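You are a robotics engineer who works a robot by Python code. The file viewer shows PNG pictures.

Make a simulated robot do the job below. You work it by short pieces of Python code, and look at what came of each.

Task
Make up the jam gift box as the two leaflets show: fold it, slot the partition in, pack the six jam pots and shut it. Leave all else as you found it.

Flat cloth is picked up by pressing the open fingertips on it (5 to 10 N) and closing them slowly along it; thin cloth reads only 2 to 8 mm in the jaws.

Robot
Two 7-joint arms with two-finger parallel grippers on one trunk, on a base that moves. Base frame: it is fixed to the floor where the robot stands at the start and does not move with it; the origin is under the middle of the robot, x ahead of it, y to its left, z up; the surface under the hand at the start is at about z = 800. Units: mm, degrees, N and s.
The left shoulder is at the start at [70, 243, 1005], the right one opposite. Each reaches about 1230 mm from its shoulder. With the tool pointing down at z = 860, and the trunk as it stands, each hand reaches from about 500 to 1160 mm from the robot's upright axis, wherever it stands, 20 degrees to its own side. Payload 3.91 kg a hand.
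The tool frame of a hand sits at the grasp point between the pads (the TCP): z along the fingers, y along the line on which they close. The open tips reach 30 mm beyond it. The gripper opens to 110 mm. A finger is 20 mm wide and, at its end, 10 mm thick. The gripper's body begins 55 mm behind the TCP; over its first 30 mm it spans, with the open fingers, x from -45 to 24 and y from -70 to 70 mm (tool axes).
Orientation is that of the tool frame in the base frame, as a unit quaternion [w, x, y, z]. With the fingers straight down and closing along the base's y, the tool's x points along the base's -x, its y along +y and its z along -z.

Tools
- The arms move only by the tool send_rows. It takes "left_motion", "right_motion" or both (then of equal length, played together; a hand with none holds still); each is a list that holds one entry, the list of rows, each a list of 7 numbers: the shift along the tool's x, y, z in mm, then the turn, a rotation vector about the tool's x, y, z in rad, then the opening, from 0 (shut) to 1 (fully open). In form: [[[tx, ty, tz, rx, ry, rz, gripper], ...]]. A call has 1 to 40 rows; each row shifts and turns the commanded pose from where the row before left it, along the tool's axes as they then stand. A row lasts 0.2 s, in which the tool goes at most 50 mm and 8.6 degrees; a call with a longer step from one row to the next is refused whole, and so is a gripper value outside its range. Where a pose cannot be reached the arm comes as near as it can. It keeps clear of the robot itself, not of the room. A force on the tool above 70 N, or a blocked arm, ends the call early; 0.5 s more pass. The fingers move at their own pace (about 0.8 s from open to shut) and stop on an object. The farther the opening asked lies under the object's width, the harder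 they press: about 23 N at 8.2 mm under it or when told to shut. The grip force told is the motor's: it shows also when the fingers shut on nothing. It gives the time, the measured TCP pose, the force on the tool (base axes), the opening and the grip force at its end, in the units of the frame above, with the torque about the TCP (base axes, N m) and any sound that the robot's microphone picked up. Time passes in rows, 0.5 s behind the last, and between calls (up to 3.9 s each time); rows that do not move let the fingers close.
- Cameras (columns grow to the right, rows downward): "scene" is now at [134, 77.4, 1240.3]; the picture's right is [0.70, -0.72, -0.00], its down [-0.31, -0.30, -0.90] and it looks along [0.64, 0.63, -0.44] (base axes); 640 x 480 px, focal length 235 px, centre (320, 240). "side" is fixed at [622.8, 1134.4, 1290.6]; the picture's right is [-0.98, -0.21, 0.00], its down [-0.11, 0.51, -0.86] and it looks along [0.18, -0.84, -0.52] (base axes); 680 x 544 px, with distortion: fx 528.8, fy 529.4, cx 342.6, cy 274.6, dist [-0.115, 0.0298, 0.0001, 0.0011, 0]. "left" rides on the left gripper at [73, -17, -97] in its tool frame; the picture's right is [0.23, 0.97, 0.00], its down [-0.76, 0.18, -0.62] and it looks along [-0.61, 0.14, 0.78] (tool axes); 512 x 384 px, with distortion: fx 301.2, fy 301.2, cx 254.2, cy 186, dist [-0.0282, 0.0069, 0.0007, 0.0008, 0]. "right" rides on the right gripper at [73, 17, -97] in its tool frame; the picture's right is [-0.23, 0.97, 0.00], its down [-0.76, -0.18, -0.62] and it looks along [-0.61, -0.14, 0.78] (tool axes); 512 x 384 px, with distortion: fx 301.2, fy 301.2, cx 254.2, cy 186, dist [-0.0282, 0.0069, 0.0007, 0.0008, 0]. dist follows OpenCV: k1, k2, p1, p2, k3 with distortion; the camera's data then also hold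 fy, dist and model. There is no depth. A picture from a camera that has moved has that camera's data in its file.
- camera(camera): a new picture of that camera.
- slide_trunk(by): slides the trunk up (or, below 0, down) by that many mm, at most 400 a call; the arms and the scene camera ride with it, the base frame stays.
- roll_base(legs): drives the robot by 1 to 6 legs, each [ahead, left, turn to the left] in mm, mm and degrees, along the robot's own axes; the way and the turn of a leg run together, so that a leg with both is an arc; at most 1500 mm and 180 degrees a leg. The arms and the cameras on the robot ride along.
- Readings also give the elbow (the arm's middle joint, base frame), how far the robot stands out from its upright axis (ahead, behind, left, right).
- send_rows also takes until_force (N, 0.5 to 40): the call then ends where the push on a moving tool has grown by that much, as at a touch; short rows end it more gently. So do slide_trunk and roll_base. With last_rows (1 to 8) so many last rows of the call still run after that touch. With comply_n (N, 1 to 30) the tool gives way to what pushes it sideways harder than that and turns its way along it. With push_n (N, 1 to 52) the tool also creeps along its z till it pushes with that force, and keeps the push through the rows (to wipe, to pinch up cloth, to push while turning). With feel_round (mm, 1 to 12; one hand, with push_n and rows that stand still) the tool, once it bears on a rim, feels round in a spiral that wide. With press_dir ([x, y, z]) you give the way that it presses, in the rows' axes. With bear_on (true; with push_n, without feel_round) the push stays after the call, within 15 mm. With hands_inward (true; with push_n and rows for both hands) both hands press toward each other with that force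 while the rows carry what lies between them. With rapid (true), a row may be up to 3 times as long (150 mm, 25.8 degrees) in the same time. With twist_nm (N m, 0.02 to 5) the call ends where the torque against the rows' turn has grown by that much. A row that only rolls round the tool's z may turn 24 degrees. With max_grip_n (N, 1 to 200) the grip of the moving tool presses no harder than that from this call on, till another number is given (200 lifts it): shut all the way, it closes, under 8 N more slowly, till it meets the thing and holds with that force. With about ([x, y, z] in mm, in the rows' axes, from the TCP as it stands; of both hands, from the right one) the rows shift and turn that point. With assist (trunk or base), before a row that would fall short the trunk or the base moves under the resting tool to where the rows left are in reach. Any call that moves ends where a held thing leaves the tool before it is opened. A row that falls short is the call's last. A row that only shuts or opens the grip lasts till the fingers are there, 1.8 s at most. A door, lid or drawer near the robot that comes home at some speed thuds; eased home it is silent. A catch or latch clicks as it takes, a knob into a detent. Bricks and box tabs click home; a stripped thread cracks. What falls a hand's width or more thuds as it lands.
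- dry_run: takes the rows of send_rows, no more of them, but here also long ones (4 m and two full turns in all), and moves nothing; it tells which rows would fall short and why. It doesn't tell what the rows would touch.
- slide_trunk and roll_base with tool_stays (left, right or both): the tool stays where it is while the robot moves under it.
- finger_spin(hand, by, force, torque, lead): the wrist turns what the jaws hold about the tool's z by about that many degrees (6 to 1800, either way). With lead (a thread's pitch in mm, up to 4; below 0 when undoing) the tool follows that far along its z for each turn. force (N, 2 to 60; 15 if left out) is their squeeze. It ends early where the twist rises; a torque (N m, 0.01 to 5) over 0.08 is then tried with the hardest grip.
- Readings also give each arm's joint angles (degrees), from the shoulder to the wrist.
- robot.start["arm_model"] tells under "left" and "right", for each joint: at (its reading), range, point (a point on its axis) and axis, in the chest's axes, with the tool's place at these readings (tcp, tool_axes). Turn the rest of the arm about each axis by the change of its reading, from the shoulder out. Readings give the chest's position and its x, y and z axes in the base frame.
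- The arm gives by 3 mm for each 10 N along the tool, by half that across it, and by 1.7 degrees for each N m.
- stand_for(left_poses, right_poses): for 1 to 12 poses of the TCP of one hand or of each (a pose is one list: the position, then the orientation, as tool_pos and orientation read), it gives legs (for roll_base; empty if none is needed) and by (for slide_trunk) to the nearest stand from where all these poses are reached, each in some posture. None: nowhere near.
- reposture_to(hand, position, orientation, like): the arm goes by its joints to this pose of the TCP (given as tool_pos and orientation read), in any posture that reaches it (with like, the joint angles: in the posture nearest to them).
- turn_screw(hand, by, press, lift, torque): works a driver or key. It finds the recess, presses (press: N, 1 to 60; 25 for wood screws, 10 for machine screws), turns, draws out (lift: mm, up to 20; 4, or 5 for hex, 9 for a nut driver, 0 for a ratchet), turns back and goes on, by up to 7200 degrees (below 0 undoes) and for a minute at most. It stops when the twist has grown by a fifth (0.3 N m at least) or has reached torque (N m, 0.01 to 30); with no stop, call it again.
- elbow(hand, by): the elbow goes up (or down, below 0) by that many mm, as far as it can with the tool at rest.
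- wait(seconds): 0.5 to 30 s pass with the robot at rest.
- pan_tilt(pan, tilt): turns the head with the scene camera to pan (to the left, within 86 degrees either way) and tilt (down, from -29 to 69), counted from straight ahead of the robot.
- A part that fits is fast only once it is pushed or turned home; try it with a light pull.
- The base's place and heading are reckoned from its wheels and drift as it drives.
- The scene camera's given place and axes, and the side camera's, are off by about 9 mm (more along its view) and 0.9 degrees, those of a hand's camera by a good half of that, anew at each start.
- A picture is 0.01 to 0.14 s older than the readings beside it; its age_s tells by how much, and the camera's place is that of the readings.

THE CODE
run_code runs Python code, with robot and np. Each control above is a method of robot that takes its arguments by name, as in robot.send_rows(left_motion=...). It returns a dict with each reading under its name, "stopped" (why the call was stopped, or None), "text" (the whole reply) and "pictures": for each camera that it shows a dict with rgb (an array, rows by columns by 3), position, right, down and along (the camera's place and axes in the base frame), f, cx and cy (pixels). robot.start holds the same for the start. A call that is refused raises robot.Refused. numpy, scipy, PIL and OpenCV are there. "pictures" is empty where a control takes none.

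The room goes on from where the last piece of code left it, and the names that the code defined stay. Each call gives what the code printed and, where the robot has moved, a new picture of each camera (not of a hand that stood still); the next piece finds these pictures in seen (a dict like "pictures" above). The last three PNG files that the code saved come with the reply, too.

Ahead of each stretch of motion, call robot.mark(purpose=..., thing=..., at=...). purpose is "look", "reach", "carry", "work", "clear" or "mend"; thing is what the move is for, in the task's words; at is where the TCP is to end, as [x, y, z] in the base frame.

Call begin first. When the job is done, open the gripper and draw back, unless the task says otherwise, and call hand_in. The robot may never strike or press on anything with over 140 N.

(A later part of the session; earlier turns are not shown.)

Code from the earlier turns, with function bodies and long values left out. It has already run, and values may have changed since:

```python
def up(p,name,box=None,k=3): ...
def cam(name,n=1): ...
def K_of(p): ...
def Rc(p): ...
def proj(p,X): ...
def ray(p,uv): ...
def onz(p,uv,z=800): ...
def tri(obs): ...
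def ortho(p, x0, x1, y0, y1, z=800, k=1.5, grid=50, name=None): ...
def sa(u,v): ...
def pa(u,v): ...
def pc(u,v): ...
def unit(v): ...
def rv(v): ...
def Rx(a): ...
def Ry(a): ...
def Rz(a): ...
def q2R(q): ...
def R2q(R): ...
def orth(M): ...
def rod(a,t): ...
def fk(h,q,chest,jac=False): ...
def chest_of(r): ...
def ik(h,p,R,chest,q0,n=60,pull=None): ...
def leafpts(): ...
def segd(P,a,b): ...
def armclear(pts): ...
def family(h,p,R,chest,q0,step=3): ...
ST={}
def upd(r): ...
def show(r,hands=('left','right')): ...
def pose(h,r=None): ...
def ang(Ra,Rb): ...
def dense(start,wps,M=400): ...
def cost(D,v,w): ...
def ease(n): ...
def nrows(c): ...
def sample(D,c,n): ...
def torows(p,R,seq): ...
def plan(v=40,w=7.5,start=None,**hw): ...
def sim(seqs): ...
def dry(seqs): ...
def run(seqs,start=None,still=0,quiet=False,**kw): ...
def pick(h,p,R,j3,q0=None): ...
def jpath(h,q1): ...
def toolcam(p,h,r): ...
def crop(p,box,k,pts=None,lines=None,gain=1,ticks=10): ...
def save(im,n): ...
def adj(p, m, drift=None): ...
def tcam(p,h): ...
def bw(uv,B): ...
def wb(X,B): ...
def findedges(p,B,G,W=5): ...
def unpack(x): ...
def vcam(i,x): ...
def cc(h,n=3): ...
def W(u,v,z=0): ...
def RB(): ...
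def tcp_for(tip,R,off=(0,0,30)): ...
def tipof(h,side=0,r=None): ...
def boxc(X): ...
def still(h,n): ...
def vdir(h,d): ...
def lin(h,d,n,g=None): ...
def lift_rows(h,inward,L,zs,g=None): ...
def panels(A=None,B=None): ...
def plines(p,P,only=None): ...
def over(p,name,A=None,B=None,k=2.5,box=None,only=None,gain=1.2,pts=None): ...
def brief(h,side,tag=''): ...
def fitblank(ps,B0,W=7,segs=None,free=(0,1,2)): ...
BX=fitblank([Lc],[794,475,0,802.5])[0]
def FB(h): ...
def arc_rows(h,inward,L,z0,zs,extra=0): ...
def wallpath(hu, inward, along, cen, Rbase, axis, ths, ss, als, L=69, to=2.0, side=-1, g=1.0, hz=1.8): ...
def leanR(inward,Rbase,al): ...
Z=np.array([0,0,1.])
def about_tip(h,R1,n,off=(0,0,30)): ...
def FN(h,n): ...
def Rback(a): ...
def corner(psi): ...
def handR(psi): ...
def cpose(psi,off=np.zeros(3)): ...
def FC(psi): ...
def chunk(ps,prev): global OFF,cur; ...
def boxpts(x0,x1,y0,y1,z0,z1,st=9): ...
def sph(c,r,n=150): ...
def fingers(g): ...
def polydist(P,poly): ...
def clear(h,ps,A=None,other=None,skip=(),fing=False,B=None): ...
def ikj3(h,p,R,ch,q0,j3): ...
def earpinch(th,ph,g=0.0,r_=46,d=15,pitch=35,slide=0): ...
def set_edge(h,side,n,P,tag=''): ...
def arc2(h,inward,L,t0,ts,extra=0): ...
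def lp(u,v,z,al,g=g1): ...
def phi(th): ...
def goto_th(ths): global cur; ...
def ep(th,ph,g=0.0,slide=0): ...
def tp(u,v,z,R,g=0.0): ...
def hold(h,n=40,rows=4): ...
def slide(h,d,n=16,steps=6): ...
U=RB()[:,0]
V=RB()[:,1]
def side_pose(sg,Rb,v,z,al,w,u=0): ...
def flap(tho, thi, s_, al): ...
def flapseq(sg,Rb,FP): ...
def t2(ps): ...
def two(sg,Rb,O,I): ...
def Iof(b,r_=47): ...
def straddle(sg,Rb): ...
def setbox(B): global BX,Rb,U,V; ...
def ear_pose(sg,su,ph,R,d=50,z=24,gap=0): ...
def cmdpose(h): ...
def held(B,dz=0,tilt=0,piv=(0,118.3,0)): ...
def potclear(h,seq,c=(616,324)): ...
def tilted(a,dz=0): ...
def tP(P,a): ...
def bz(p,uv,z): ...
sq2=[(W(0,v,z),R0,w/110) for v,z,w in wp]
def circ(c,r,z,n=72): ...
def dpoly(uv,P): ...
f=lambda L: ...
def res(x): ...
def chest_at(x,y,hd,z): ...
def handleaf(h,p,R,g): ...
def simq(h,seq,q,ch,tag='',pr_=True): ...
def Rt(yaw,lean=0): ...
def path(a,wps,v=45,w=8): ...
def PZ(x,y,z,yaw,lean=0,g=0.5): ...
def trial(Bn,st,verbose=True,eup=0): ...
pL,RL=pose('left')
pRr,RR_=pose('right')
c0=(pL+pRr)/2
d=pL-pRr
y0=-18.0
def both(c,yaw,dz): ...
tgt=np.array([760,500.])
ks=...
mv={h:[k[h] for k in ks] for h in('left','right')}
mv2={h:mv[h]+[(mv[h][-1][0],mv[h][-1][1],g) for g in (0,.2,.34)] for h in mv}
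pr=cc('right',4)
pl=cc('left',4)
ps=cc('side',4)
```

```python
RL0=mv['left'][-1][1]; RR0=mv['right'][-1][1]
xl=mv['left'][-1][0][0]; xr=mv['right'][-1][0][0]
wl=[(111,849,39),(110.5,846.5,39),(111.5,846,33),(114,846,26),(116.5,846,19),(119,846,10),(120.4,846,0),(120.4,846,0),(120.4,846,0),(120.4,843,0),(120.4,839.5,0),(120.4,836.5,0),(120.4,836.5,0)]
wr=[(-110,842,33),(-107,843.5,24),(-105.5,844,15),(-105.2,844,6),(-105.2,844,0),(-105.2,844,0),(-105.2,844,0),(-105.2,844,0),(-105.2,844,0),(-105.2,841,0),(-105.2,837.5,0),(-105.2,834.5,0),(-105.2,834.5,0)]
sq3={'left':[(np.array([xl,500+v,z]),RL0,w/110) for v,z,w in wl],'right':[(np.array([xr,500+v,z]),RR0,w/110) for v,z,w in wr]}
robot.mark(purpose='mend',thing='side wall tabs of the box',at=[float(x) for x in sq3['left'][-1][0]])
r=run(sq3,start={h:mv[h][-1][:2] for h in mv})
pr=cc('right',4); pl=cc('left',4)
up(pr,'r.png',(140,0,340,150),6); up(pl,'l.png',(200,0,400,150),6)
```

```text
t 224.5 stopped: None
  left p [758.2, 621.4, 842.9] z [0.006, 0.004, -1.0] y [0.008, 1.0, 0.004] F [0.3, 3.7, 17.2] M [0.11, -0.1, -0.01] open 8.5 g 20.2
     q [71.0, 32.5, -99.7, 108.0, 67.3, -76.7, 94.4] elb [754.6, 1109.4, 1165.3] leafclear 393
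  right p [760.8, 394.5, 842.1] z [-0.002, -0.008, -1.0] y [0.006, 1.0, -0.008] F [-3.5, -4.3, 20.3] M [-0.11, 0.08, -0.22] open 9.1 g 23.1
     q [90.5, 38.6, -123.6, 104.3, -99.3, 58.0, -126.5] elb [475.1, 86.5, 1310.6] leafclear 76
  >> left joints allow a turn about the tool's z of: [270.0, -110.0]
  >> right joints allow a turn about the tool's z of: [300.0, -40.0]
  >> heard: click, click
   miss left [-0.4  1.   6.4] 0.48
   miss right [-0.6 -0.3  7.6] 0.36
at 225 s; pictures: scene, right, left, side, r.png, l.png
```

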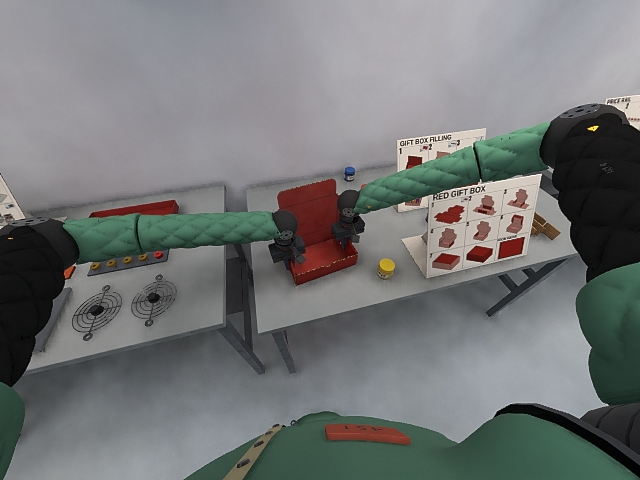

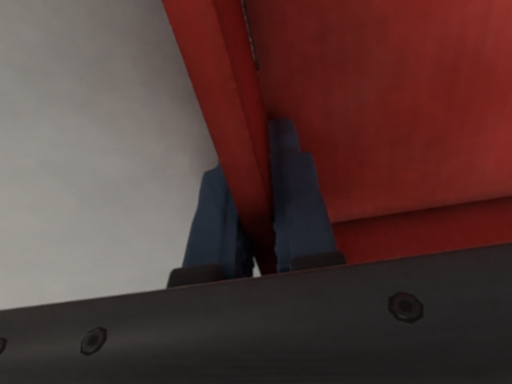

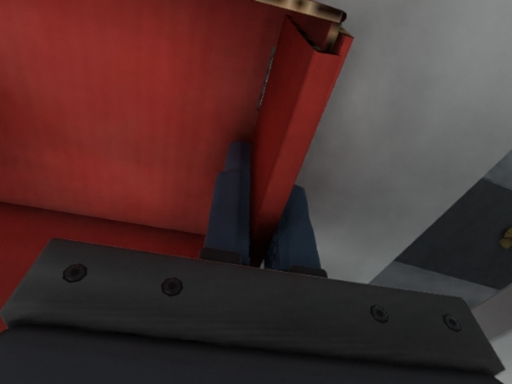

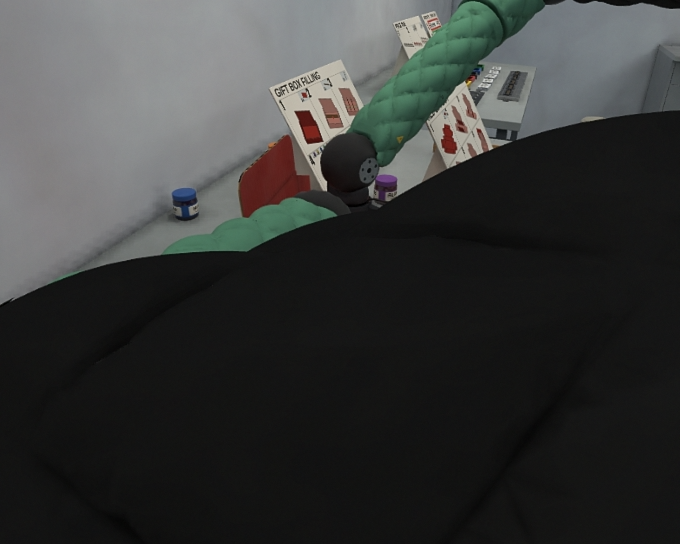

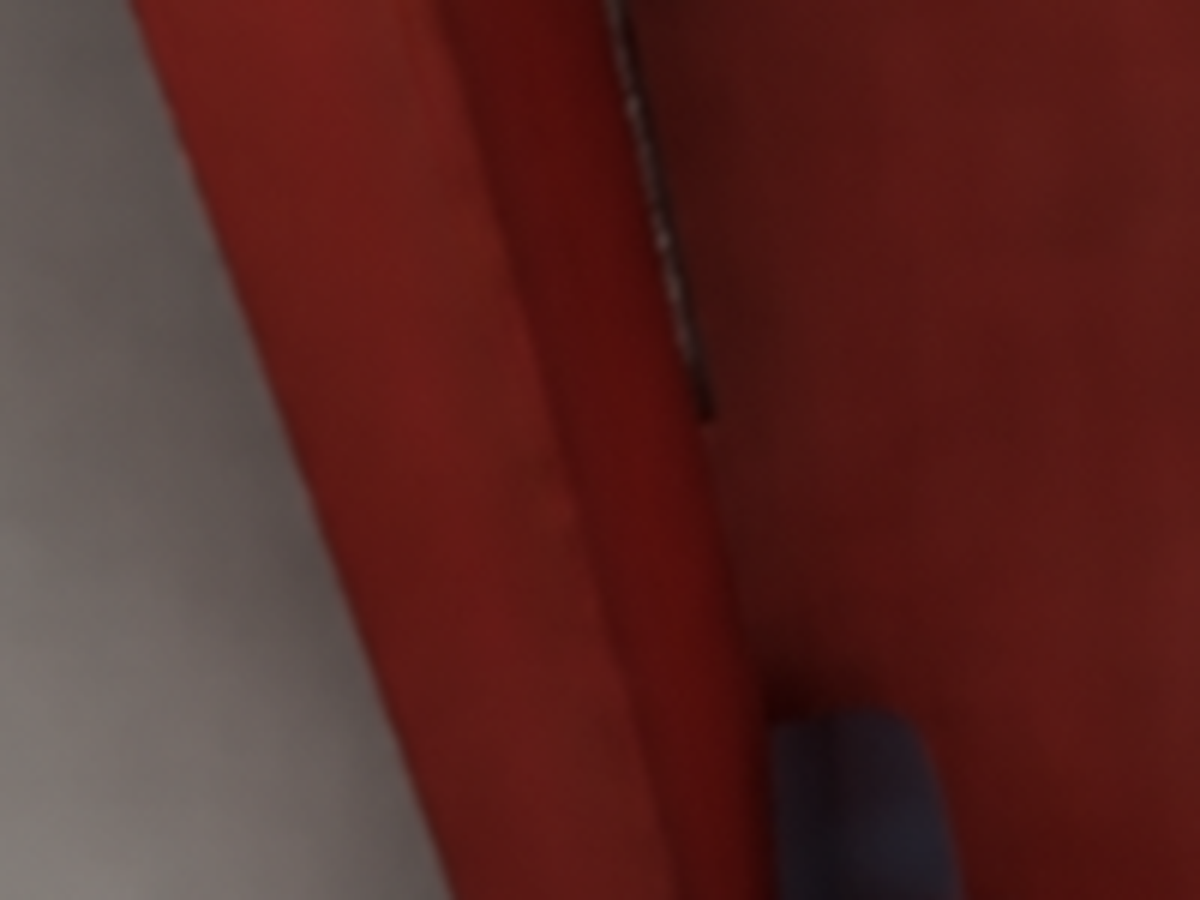

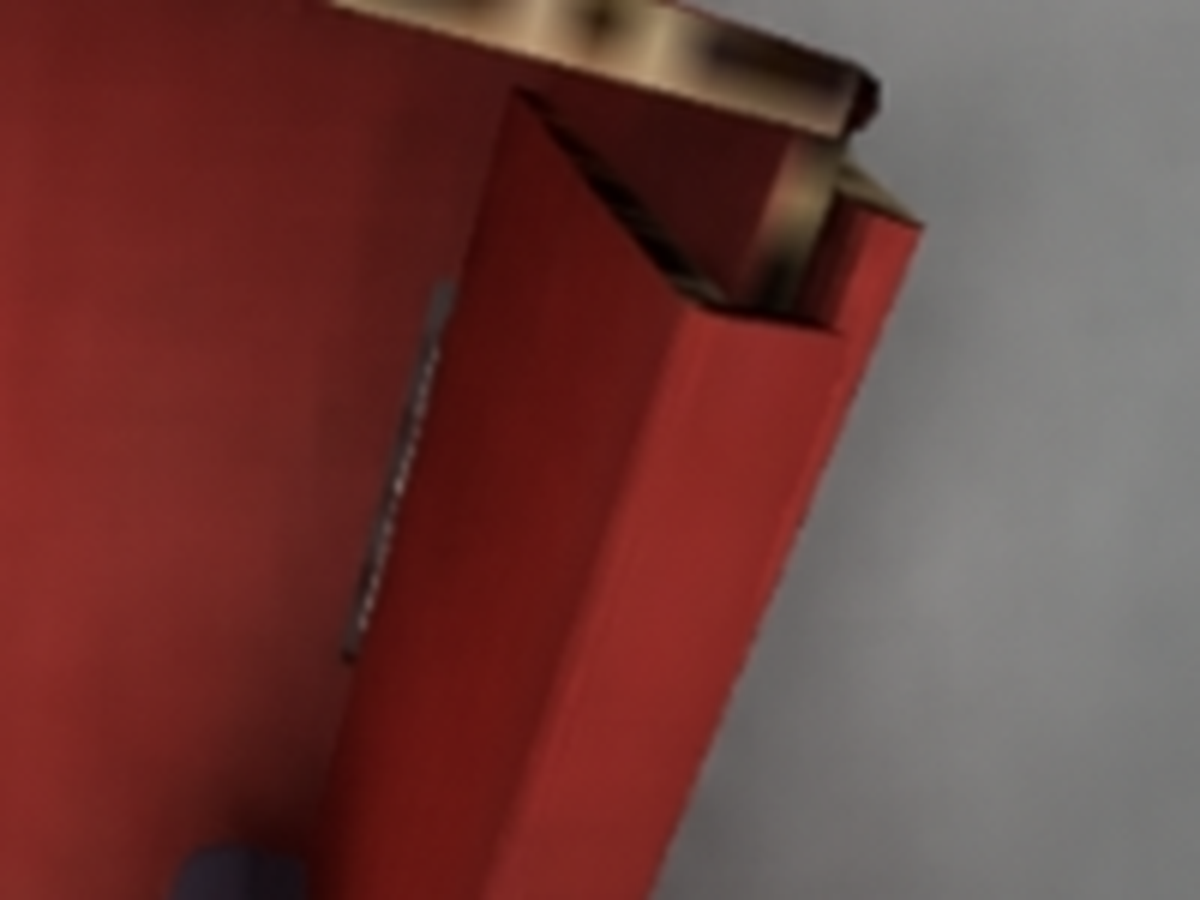

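```python
print(r['text'][-400:]); print([k for k in ST if 'hear' in k or 'sound' in k])
sq4={'left':[(sq3['left'][-1][0]-Z*d,RL0,0.0) for d in (2,4,4.5,4.5)]}
r=run(sq4,start={'left':sq3['left'][-1][:2]})
pl2=cc('left',4); up(pl2,'l.png',(200,0,400,150),6)
```

```text
ool's z of: [270.0, -110.0]
right joints allow a turn about the tool's z of: [300.0, -40.0]
trunk travel left (down, up): [-771.0, 169.0]
robot x, y, heading: [125.1, 757.6, -14.7]
stands out: [771.0, 270.0, 584.0, 654.0]
chest position: [132.0, 752.8, 1324.7]
chest axes: [[0.9654, -0.2605, -0.0067], [0.2605, 0.9655, 0.0005], [0.0063, -0.0023, 1.0]]
head pan, tilt: [-8.1, 47.9]
heard: click, click
['heard']
t 225.5 stopped: None
  left p [757.7, 622.0, 838.2] z [0.008, 0.004, -1.0] y [0.01, 1.0, 0.004] F [-2.8, 6.0, 22.1] M [0.14, 0.01, -0.05] open 9.2 g 20.9
     q [70.8, 32.4, -99.8, 107.7, 67.1, -76.6, 94.2] elb [754.1, 1107.2, 1162.3] leafclear 394
  right p [760.9, 394.5, 842.0] z [-0.0, -0.008, -1.0] y [0.004, 1.0, -0.008] F [-5.7, -5.4, 20.6] M [-0.14, -0.07, -0.21] open 9.1 g 23.1
     q [90.5, 38.6, -123.6, 104.2, -99.3, 58.0, -126.6] elb [470.7, 87.8, 1309.8] leafclear 77
  >> left joints allow a turn about the tool's z of: [270.0, -110.0]
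   miss left [-0.9  1.6  6.2] 0.61
at 226 s; pictures: scene, left, side, l.png
```

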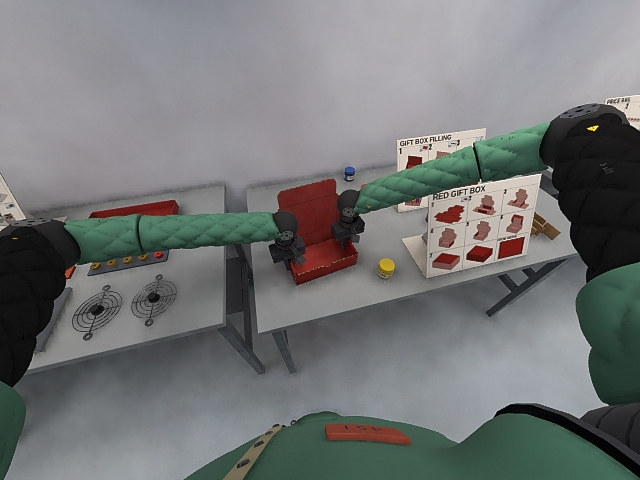

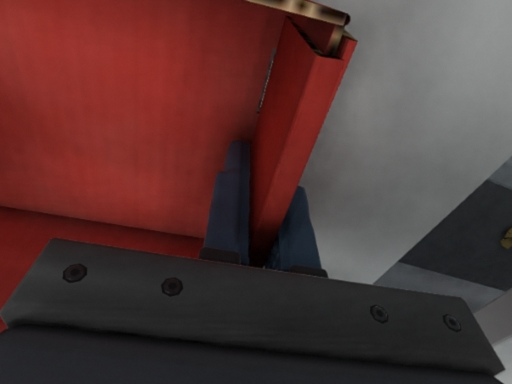

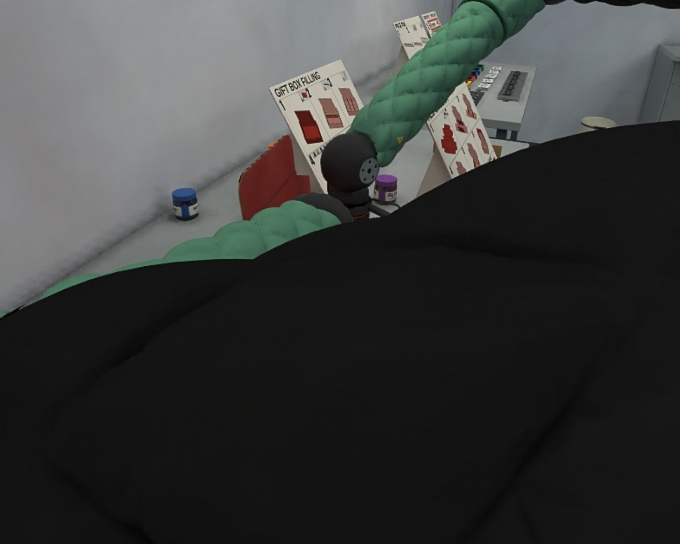

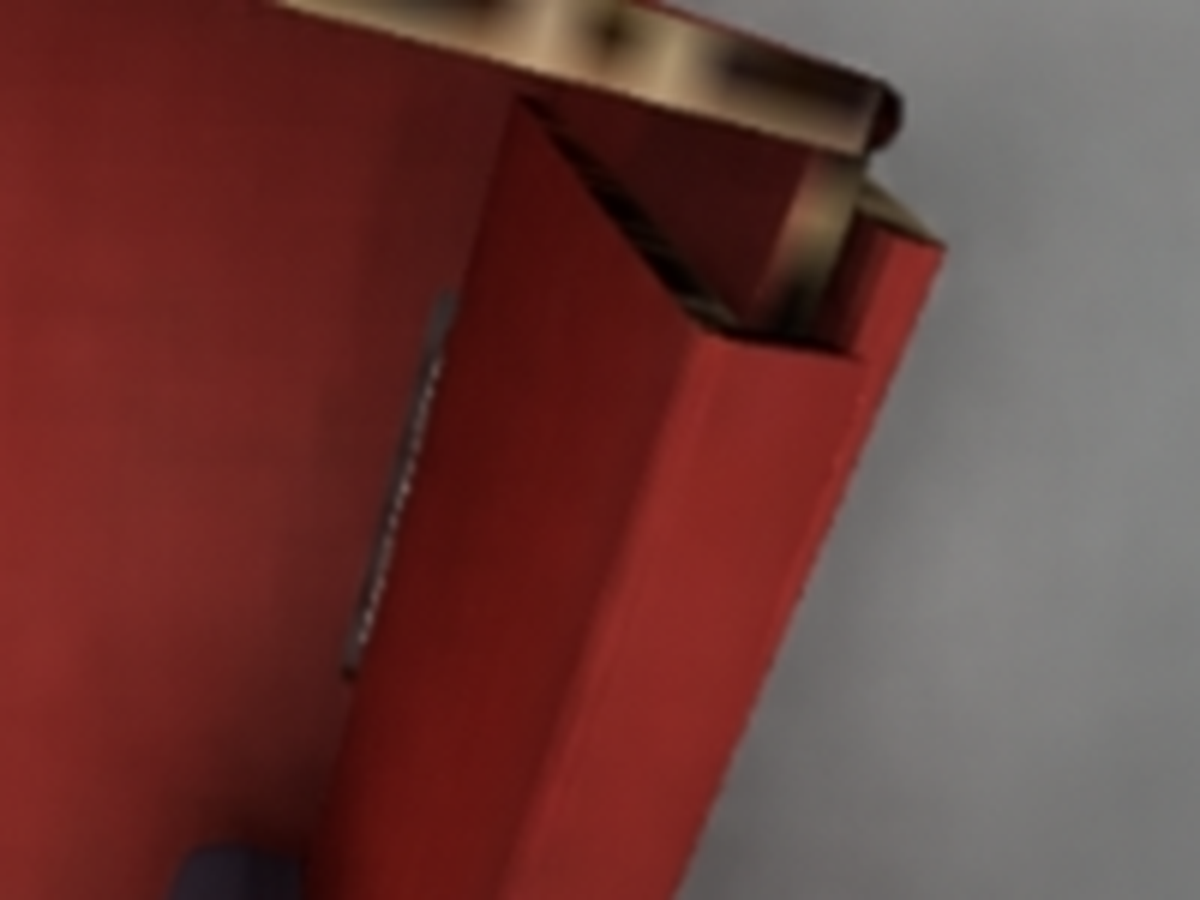

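```python
pl_=sq4['left'][-1][0]; pr_=sq3['right'][-1][0]
sq5={'left':[(pl_+np.array([0,dy,dz]),RL0,g) for dy,dz,g in [(0,0,0),(0,0,0),(0,0,0),(.5,2,0),(1,4,0),(1,4.5,.14),(1,6,.22),(1,12,.3),(1,20,.3)]],
     'right':[(pr_+np.array([0,dy,dz]),RR0,g) for dy,dz,g in [(0,-2.5,0),(0,-4.5,0),(0,-4.5,0),(-.5,-2,0),(-1,0,0),(-1,0.5,.14),(-1,2,.22),(-1,8,.3),(-1,16,.3)]]}
robot.mark(purpose='clear',thing='side walls of the box',at=[float(x) for x in sq5['right'][-1][0]])
r=run(sq5,start={'left':(pl_,RL0),'right':(pr_,RR0)})
pr=cc('right',4); pl=cc('left',4)
up(pr,'r.png',(140,0,380,290),4); up(pl,'l.png',(160,0,400,290),4)
```

```text
t 228.5 stopped: None
  left p [758.0, 621.5, 849.2] z [0.006, 0.002, -1.0] y [0.008, 1.0, 0.002] F [-0.1, -0.8, -0.3] M [-0.01, 0.02, -0.01] open 33.3 g 1.1
     q [71.8, 32.9, -99.8, 109.3, 67.6, -77.1, 95.1] elb [756.2, 1111.8, 1173.7] leafclear 395
  right p [761.2, 395.1, 851.8] z [-0.002, 0.004, -1.0] y [0.002, 1.0, 0.004] F [-0.2, 0.1, 0.1] M [0.02, -0.02, -0.01] open 33.4 g 1.0
     q [91.1, 39.5, -123.1, 105.5, -99.1, 58.5, -126.5] elb [466.8, 81.5, 1313.5] leafclear 77
  >> left joints allow a turn about the tool's z of: [270.0, -80.0]
  >> right joints allow a turn about the tool's z of: [300.0, -40.0]
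   miss left [-0.6  0.1 -2.8] 0.41
   miss right [-0.2  1.3  1.3] 0.48
at 229 s; pictures: scene, right, left, side, r.png, l.png
```

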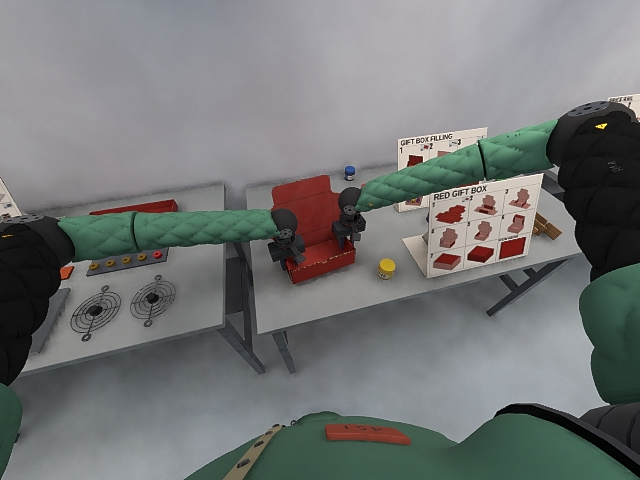

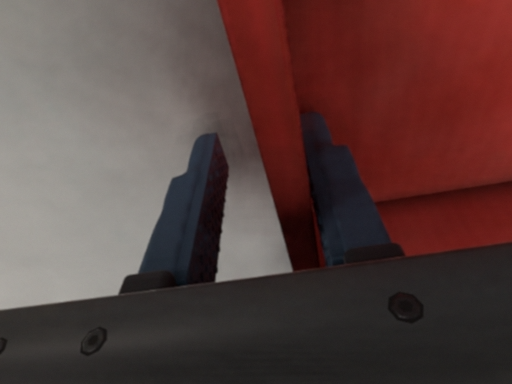

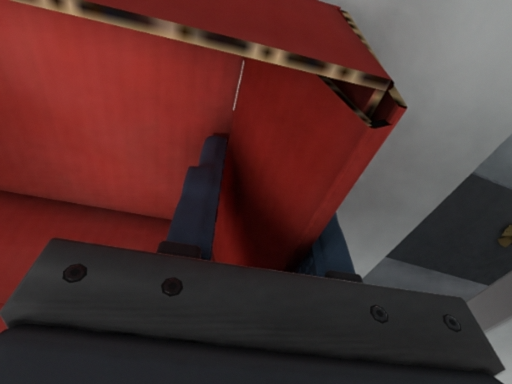

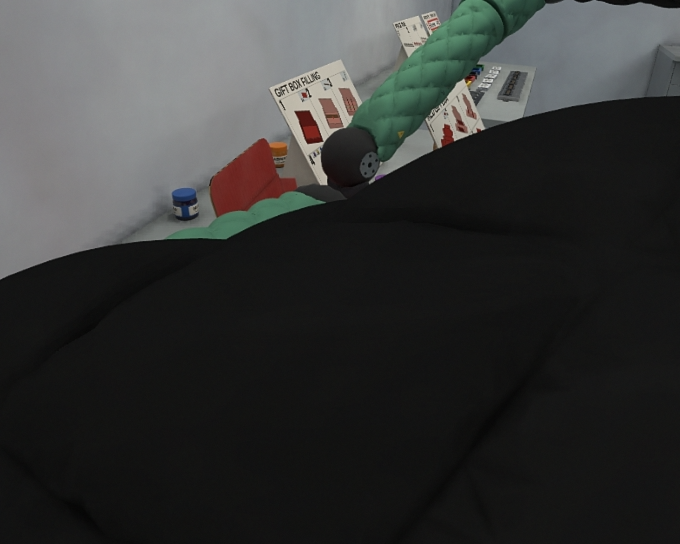

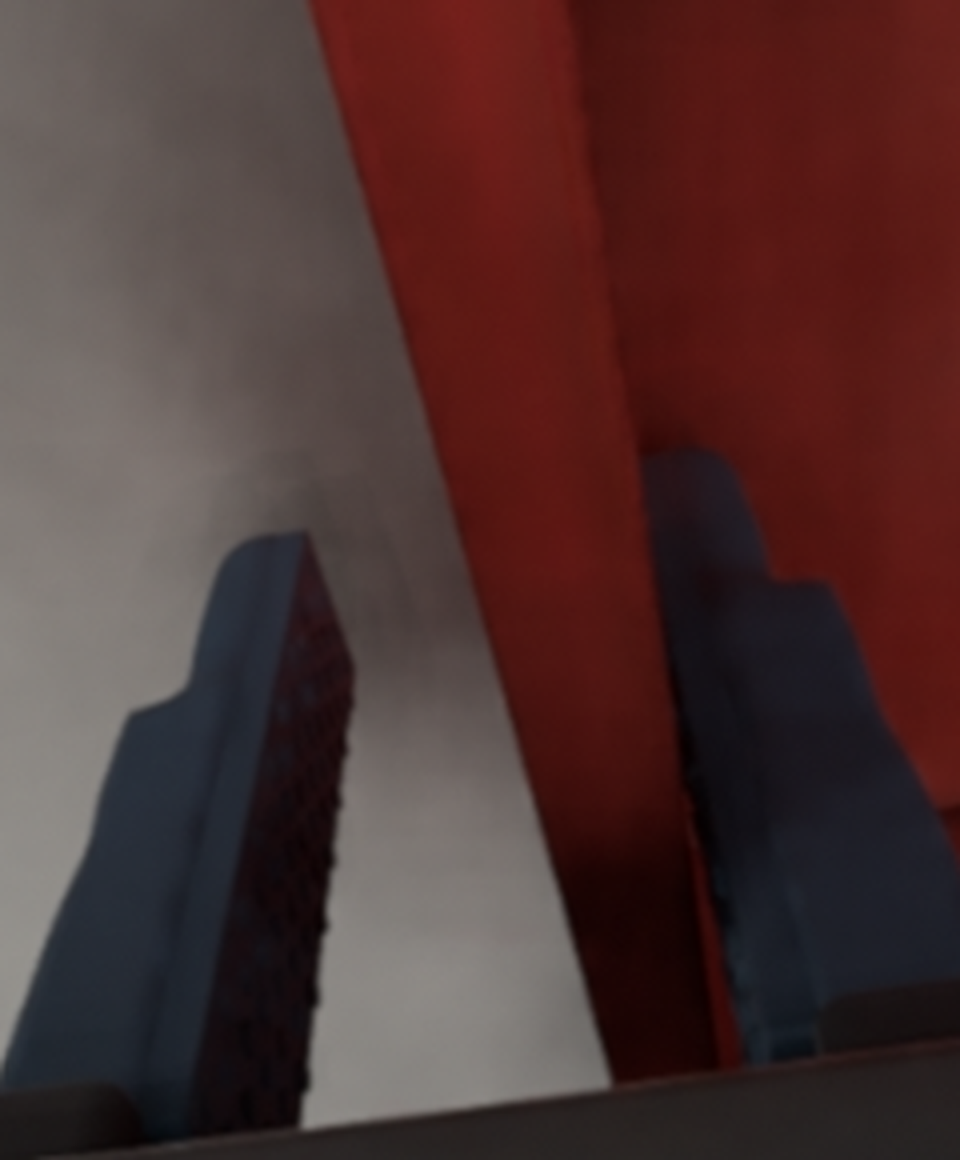

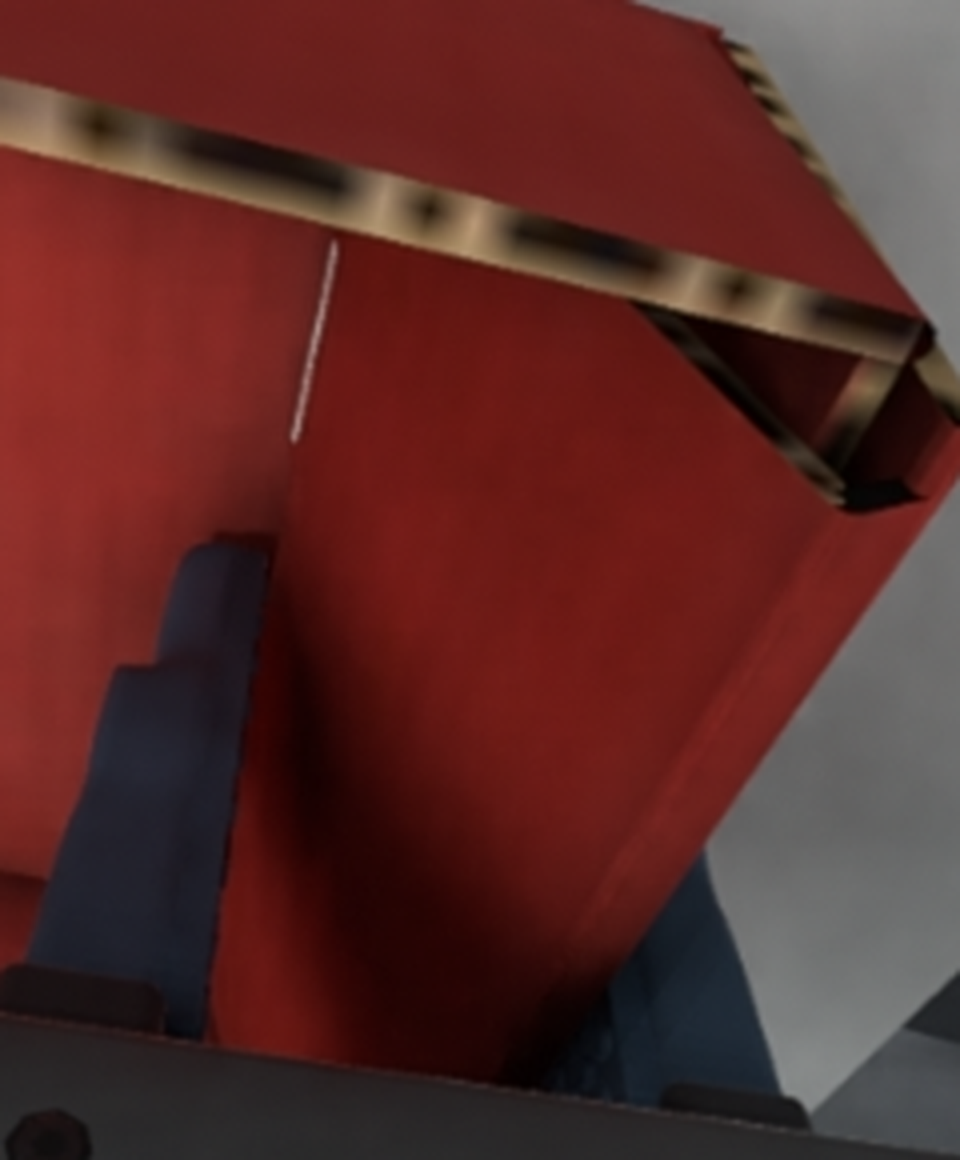

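```python
def ontilt(p,uv,z0,t=8.4):
    z=z0+10
    for _ in range(8):
        X=bz(p,uv,z); z=z0/np.cos(np.radians(t))+(75-X[0])*np.tan(np.radians(t))
    return X
print('R outer',[ontilt(pr,uv,73) for uv in [(218,2),(255,135),(292,268)]]); print('R inner',[ontilt(pr,uv,73) for uv in [(283,2),(300,115),(318,262)]])
ZT=800.5
print('L outer',[ontilt(pl,uv,73) for uv in [(407,108),(337,212),(300,262)]],'tab',[ontilt(pl,uv,3) for uv in [(243.5,61),(234,110)]])
ZT=798
# palm plate's lower edge in tool frame
p_,R_=pose('left')
for uv in [(53,238),(250,265),(463,297)]:
    d=R_.T@np.array(ray(pl,uv)).reshape(-1)[:3]; o=R_.T@(np.array(pl['position'])-p_)
    print(uv,o+d*(24-o[0])/d[0], o+d*(-55-o[2])/d[2])
up(ps if False else cc('scene',4),'sc.png',(240,160,380,300),7)
```

```text
R outer [array([-61.8, -99.6,  94. ]), array([-40.4, -99.8,  90.8]), array([   9.4, -100.4,   83.5])]
R inner [array([-59.8, -91.6,  93.7]), array([-42.6, -91.6,  91.2]), array([  8. , -92.5,  83.7])]
L outer [array([-69.5, 135.8,  95.1]), array([-36.5, 136. ,  90.3]), array([ -8.4, 135.1,  86.1])] tab [array([-50.2, 105.1,  21.5]), array([-26.5, 105.3,  18. ])]
(53, 238) [ 24.  -53.2 -56.3] [ 22.3 -54.1 -55. ]
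(250, 265) [ 24.   -7.5 -55.5] [ 23.4  -7.4 -55. ]
(463, 297) [ 24.   53.  -55.9] [ 22.9  54.4 -55. ]
at 229 s; pictures: sc.png
```

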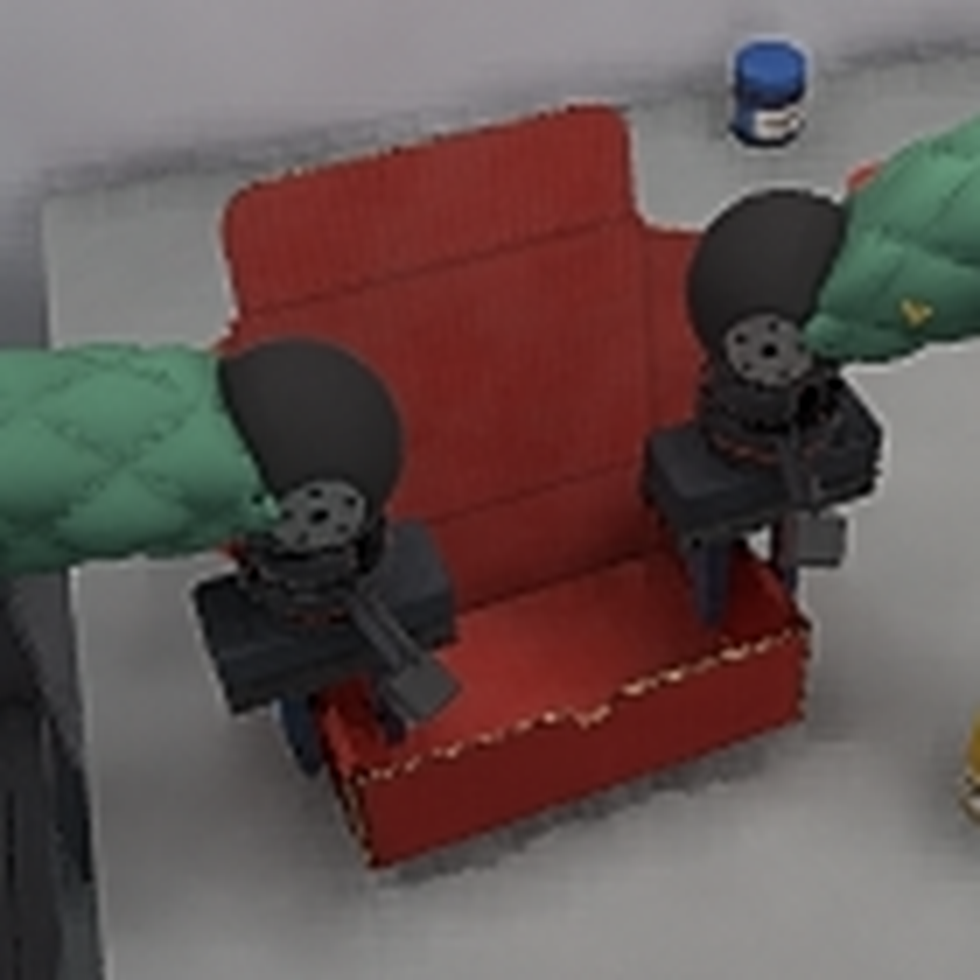

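```python
setbox([760,517.5,0]); ZT=800.5
def lp(ut,zt,al,v,w):
    R=Rt(0,al); return (W(ut,v,zt)-30*R[:,2],R,w/110)
for a in [(8,24,35,113.9,0),(8,18,35,113.9,0),(8,24,35,104,36),(12,18,35,113.9,0)]:
    ps_=lp(*a); print(a,boxc(ps_[0]),'palm',boxc(ps_[0]+ps_[1]@np.array([24,0,-55.7])),clear('left',ps_,skip=('outL','topL','inL','efL','ebL')))
    Pc=boxpts(55,92,-37,3,-125,-72,5)@ps_[1].T+ps_[0]; P=panels(); print('   cam',{n:round(polydist(Pc,P[n]).min()) for n in('front','outL')},Pc[:,2].min()-ZT)
s=plan(left=[lp(8,24,35,104,36)],v=20,w=6)['left']; sim({'left':s})
ZT=798
```

```text
(8, 24, 35, 113.9, 0) [ -9.2 113.9  48.6] palm [-60.8 113.9  80.4] body topL 7 | fing base 15 | table 69/18.3 | hand 100
   cam {'front': 17, 'outL': 20} 54.78447637318095
(8, 18, 35, 113.9, 0) [ -9.2 113.9  42.6] palm [-60.8 113.9  74.4] body topL 1 | fing base 9 | table 63/12.3 | hand 101
   cam {'front': 16, 'outL': 20} 48.78447637318095
(8, 24, 35, 104, 36) [ -9.2 104.   48.6] palm [-60.8 104.   80.4] body topL 7 | fing base 15 | table 69/18.3 | hand 91
   cam {'front': 17, 'outL': 22} 54.78447637318095
(12, 18, 35, 113.9, 0) [ -5.2 113.9  42.6] palm [-56.8 113.9  74.4] body topL 1 | fing base 9 | table 63/12.3 | hand 100
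   cam {'front': 12, 'outL': 16} 48.78447637318095
 sim left 9 rows q [  72.1   30.  -109.1  117.2   29.3  -86.7  115. ] elb [ 764.9 1079.3 1165.6] minclear 385 err 0.0
at 229 s; pictures: none, as the robot has not moved
```

```python
pl0_=sq5['left'][-1][0]; pr0_=sq5['right'][-1][0]
sL=[(pl0_-Z*d,RL0,.3) for d in (4,9,11,11,11,11)]
ZT=800.5
rot=plan(start={'left':sL[-1][:2]},left=[lp(8,25,35,104.3,34)],v=20,w=7)['left']
rot=[(p,R,.31) for p,R,g in rot]
cl=[lp(8,z,35,v,w) for z,v,w in [(24,107.5,26),(23,110,19),(22.5,112.5,11),(22,113.9,0),(22,113.9,0),(22,113.9,0)]]
ZT=798
sL=sL+rot+cl
sR=[(np.array([pr0_[0],500+v,z]),RR0,w/110) for v,z,w in [(-104,849,30),(-101,848,24),(-98.5,847,17),(-96.2,846.5,6),(-96,846,0),(-96,846,0),(-96,844.5,0)]]
sR+=[sR[-1]]*(len(sL)-len(sR))
robot.mark(purpose='mend',thing='left side wall tabs of the box',at=[float(x) for x in sL[-1][0]])
r=run({'left':sL,'right':sR},start={'left':(pl0_,RL0),'right':(pr0_,RR0)})
pr=cc('right',4); pl=cc('left',4); up(pl,'l.png',(0,0,512,384),2); up(cc('scene',4),'sc.png',(240,160,380,300),7)
```

```text
t 232.9 stopped: None
  left p [749.4, 630.8, 845.8] z [0.578, -0.003, -0.816] y [0.004, 1.0, -0.001] F [0.2, -5.7, 0.8] M [0.02, 0.26, -0.05] open 9.2 g 22.4
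     q [72.0, 30.8, -109.5, 118.2, 28.2, -87.0, 115.0] elb [758.6, 1091.5, 1165.7] leafclear 392
  right p [761.1, 404.4, 846.8] z [0.004, 0.002, -1.0] y [0.006, 1.0, 0.002] F [-0.3, 3.7, 3.0] M [-0.04, -0.44, -0.08] open 9.2 g 22.5
     q [90.5, 38.7, -123.0, 105.4, -99.9, 58.1, -125.2] elb [469.4, 87.3, 1308.4] leafclear 79
  >> left joints allow a turn about the tool's z of: [320.0, -140.0]
  >> right joints allow a turn about the tool's z of: [300.0, -40.0]
   miss left [-1.4 -0.6 -1.3] 0.38
   miss right [-0.3  0.4  2.3] 0.55
at 233 s; pictures: scene, right, left, side, l.png, sc.png
```

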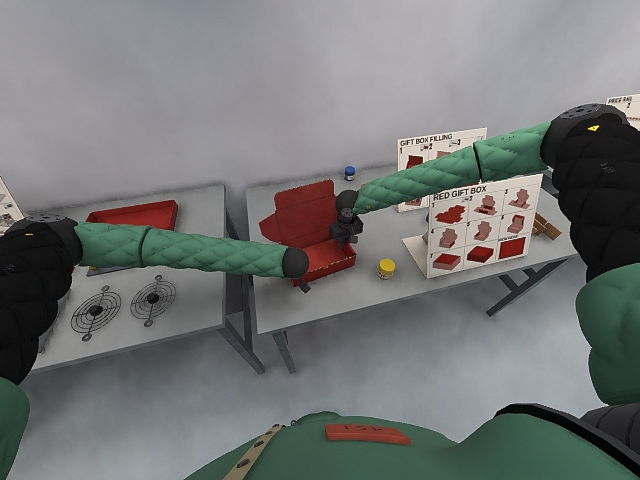

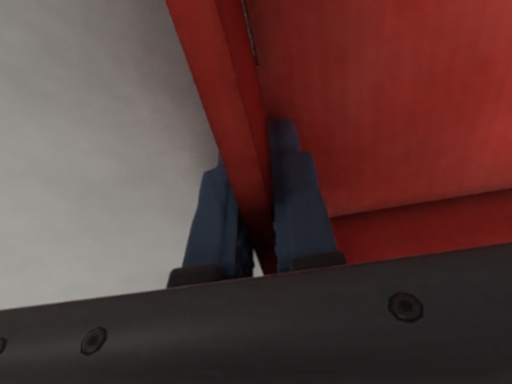

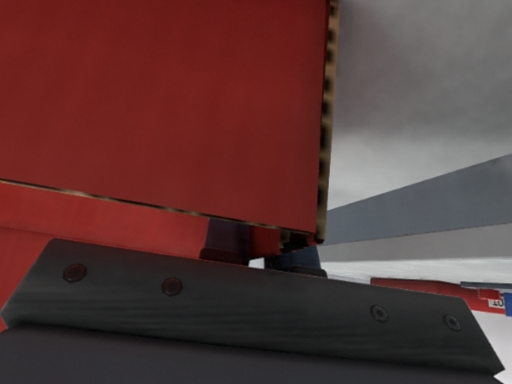

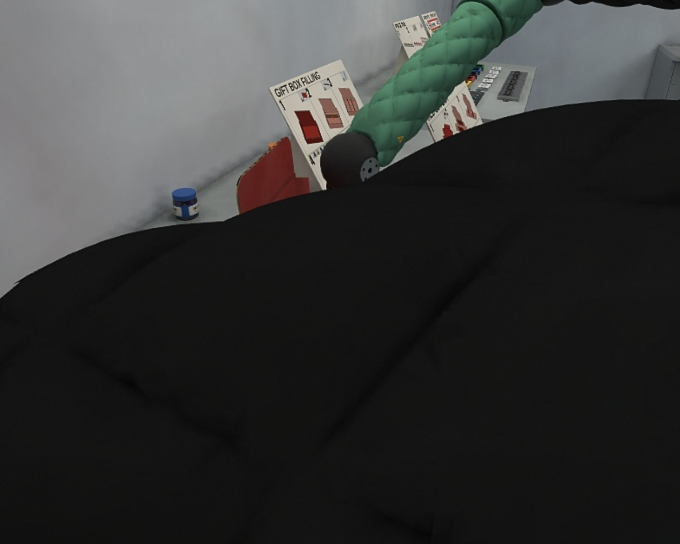

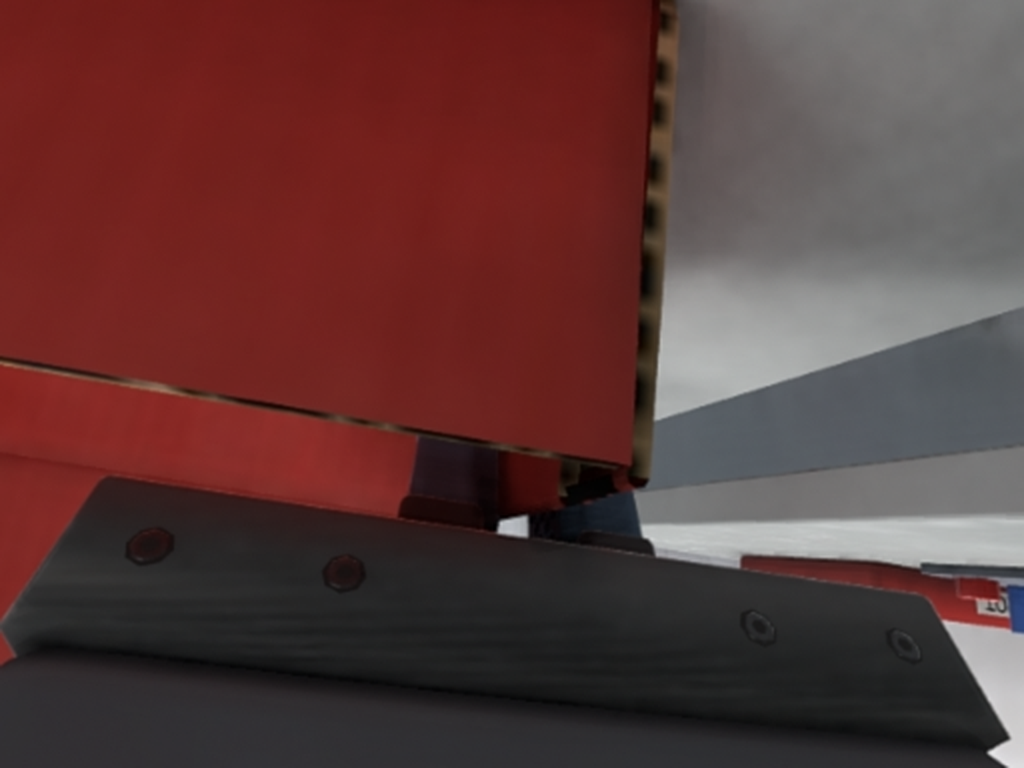

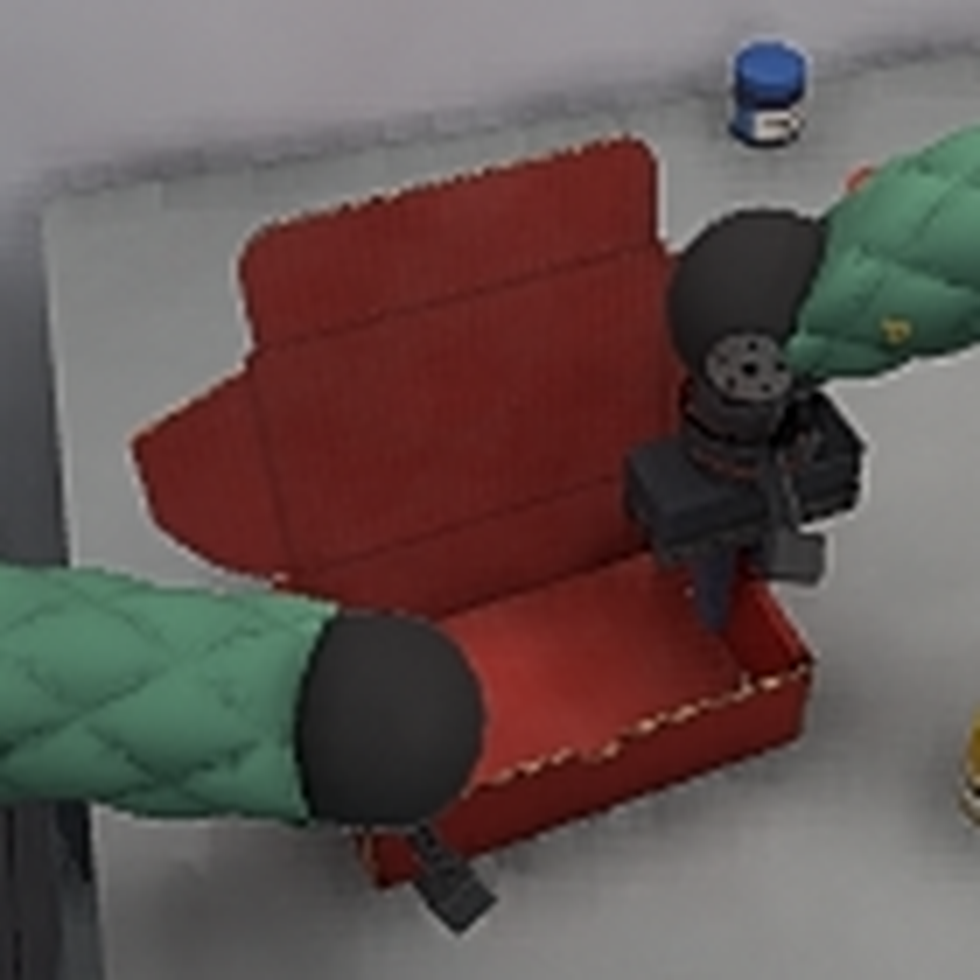

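```python
up(pl,'a.png',(230,200,350,290),9)
pc,Rc,_=sL[-1]
s6=[(pc-Z*d-V*1.0,Rc,0.0) for d in (3,6,9,12,14.5,16.5,16.5)]
r=run({'left':s6},start={'left':(pc,Rc)})
pl=cc('left',4); up(pl,'l.png',(230,200,350,290),9)
```

```text
t 234.5 stopped: None
  left p [749.9, 630.9, 839.7] z [0.564, -0.004, -0.826] y [0.006, 1.0, -0.0] F [-0.5, 0.2, 31.7] M [0.12, 0.48, -0.04] open 9.5 g 23.1
     q [71.3, 30.8, -109.0, 117.4, 28.5, -86.2, 114.4] elb [755.9, 1091.6, 1161.7] leafclear 393
  right p [761.1, 404.3, 846.8] z [0.0, 0.002, -1.0] y [0.008, 1.0, 0.002] F [0.8, 3.5, 2.9] M [0.01, 0.07, 0.0] open 9.2 g 23.1
     q [90.3, 38.5, -122.9, 104.8, -99.4, 58.2, -125.7] elb [474.6, 87.5, 1305.5] leafclear 81
  >> left joints allow a turn about the tool's z of: [320.0, -140.0]
  >> heard: click, click
   miss left [-0.9  0.5  9.1] 0.76
Traceback (most recent call last):
  File "code101", line 5, in <module>
    pl=cc('left',4); up(pl,'l.png',(230,200,350,290),9)
  File "code18", line 7, in cc
    return adj(p,MC[h])
  File "code16", line 8, in adj
    R=Rc(p); pos=p['position']+R.T@m[:3]; R=rv(np.radians(m[3:])).T@R
TypeError: 'numpy.ndarray' object is not callable
at 235 s; pictures: scene, left, side, a.png
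```

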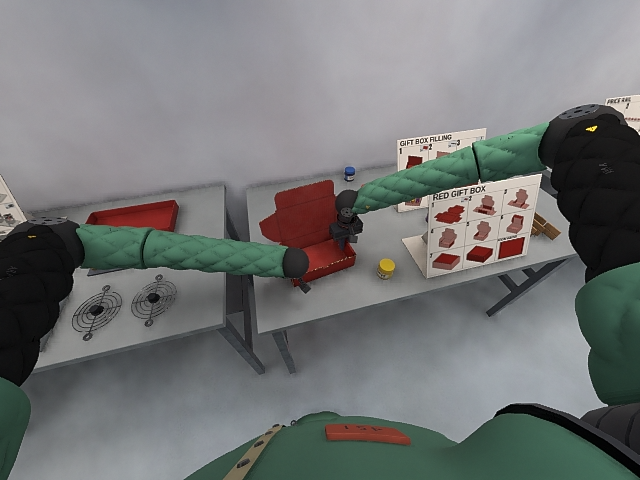

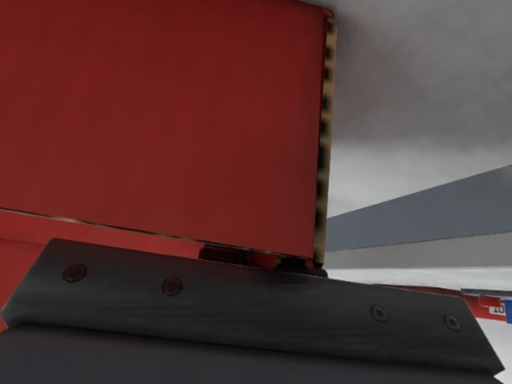

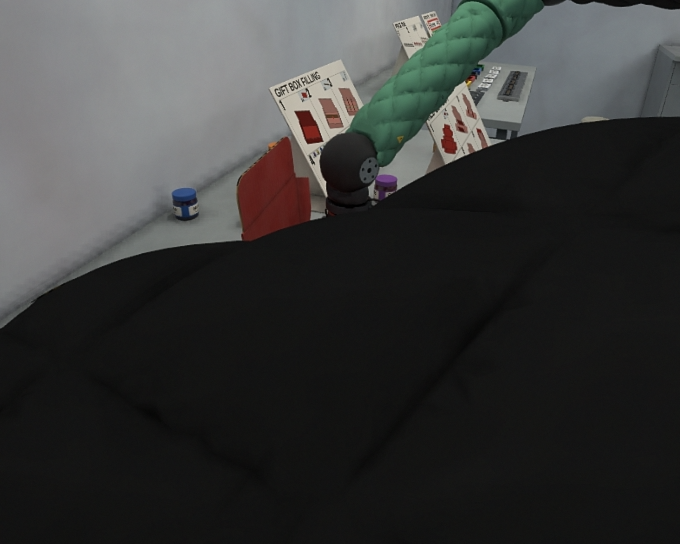

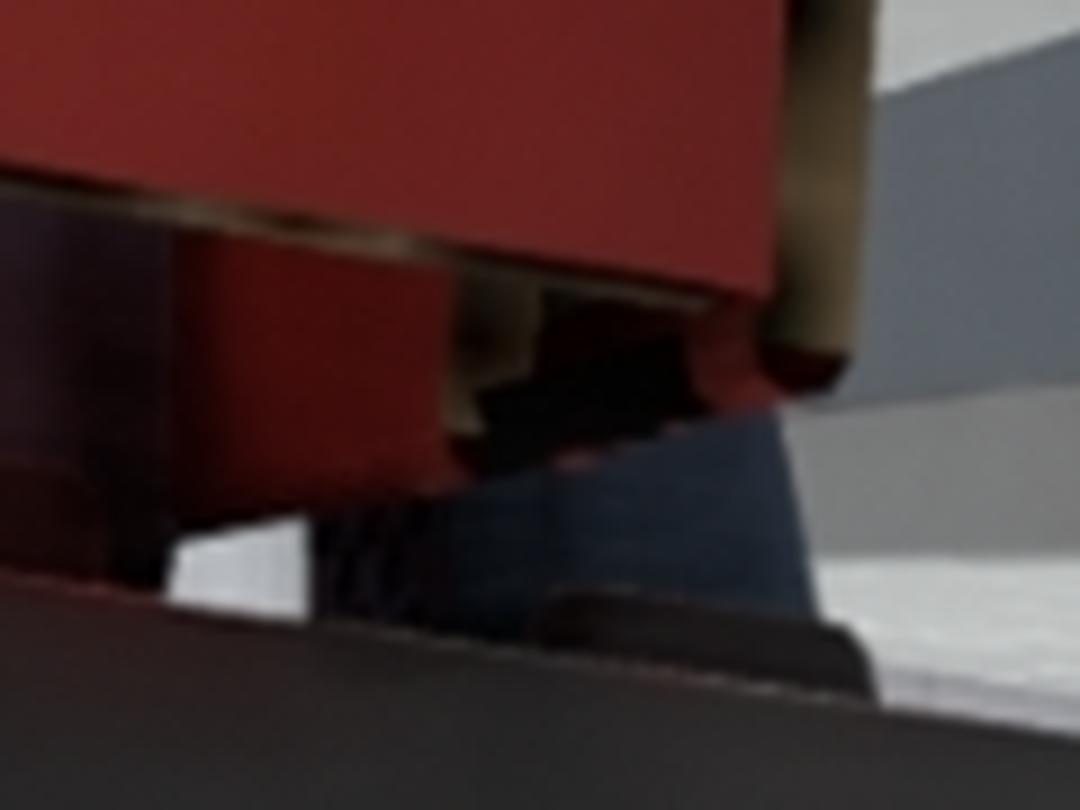

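```python
import linecache
Rpress=Rc
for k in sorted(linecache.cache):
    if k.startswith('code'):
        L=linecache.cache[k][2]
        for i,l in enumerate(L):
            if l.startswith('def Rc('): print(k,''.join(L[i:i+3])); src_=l
exec(src_)
pl=cc('left',4); up(pl,'l.png',(230,200,350,290),9)
```

```text
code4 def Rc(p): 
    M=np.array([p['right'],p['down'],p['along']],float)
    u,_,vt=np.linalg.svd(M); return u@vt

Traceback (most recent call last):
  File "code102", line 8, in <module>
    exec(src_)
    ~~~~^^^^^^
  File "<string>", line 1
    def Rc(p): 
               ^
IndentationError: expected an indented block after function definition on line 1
at 235 s; pictures: none, as the robot has not moved
```

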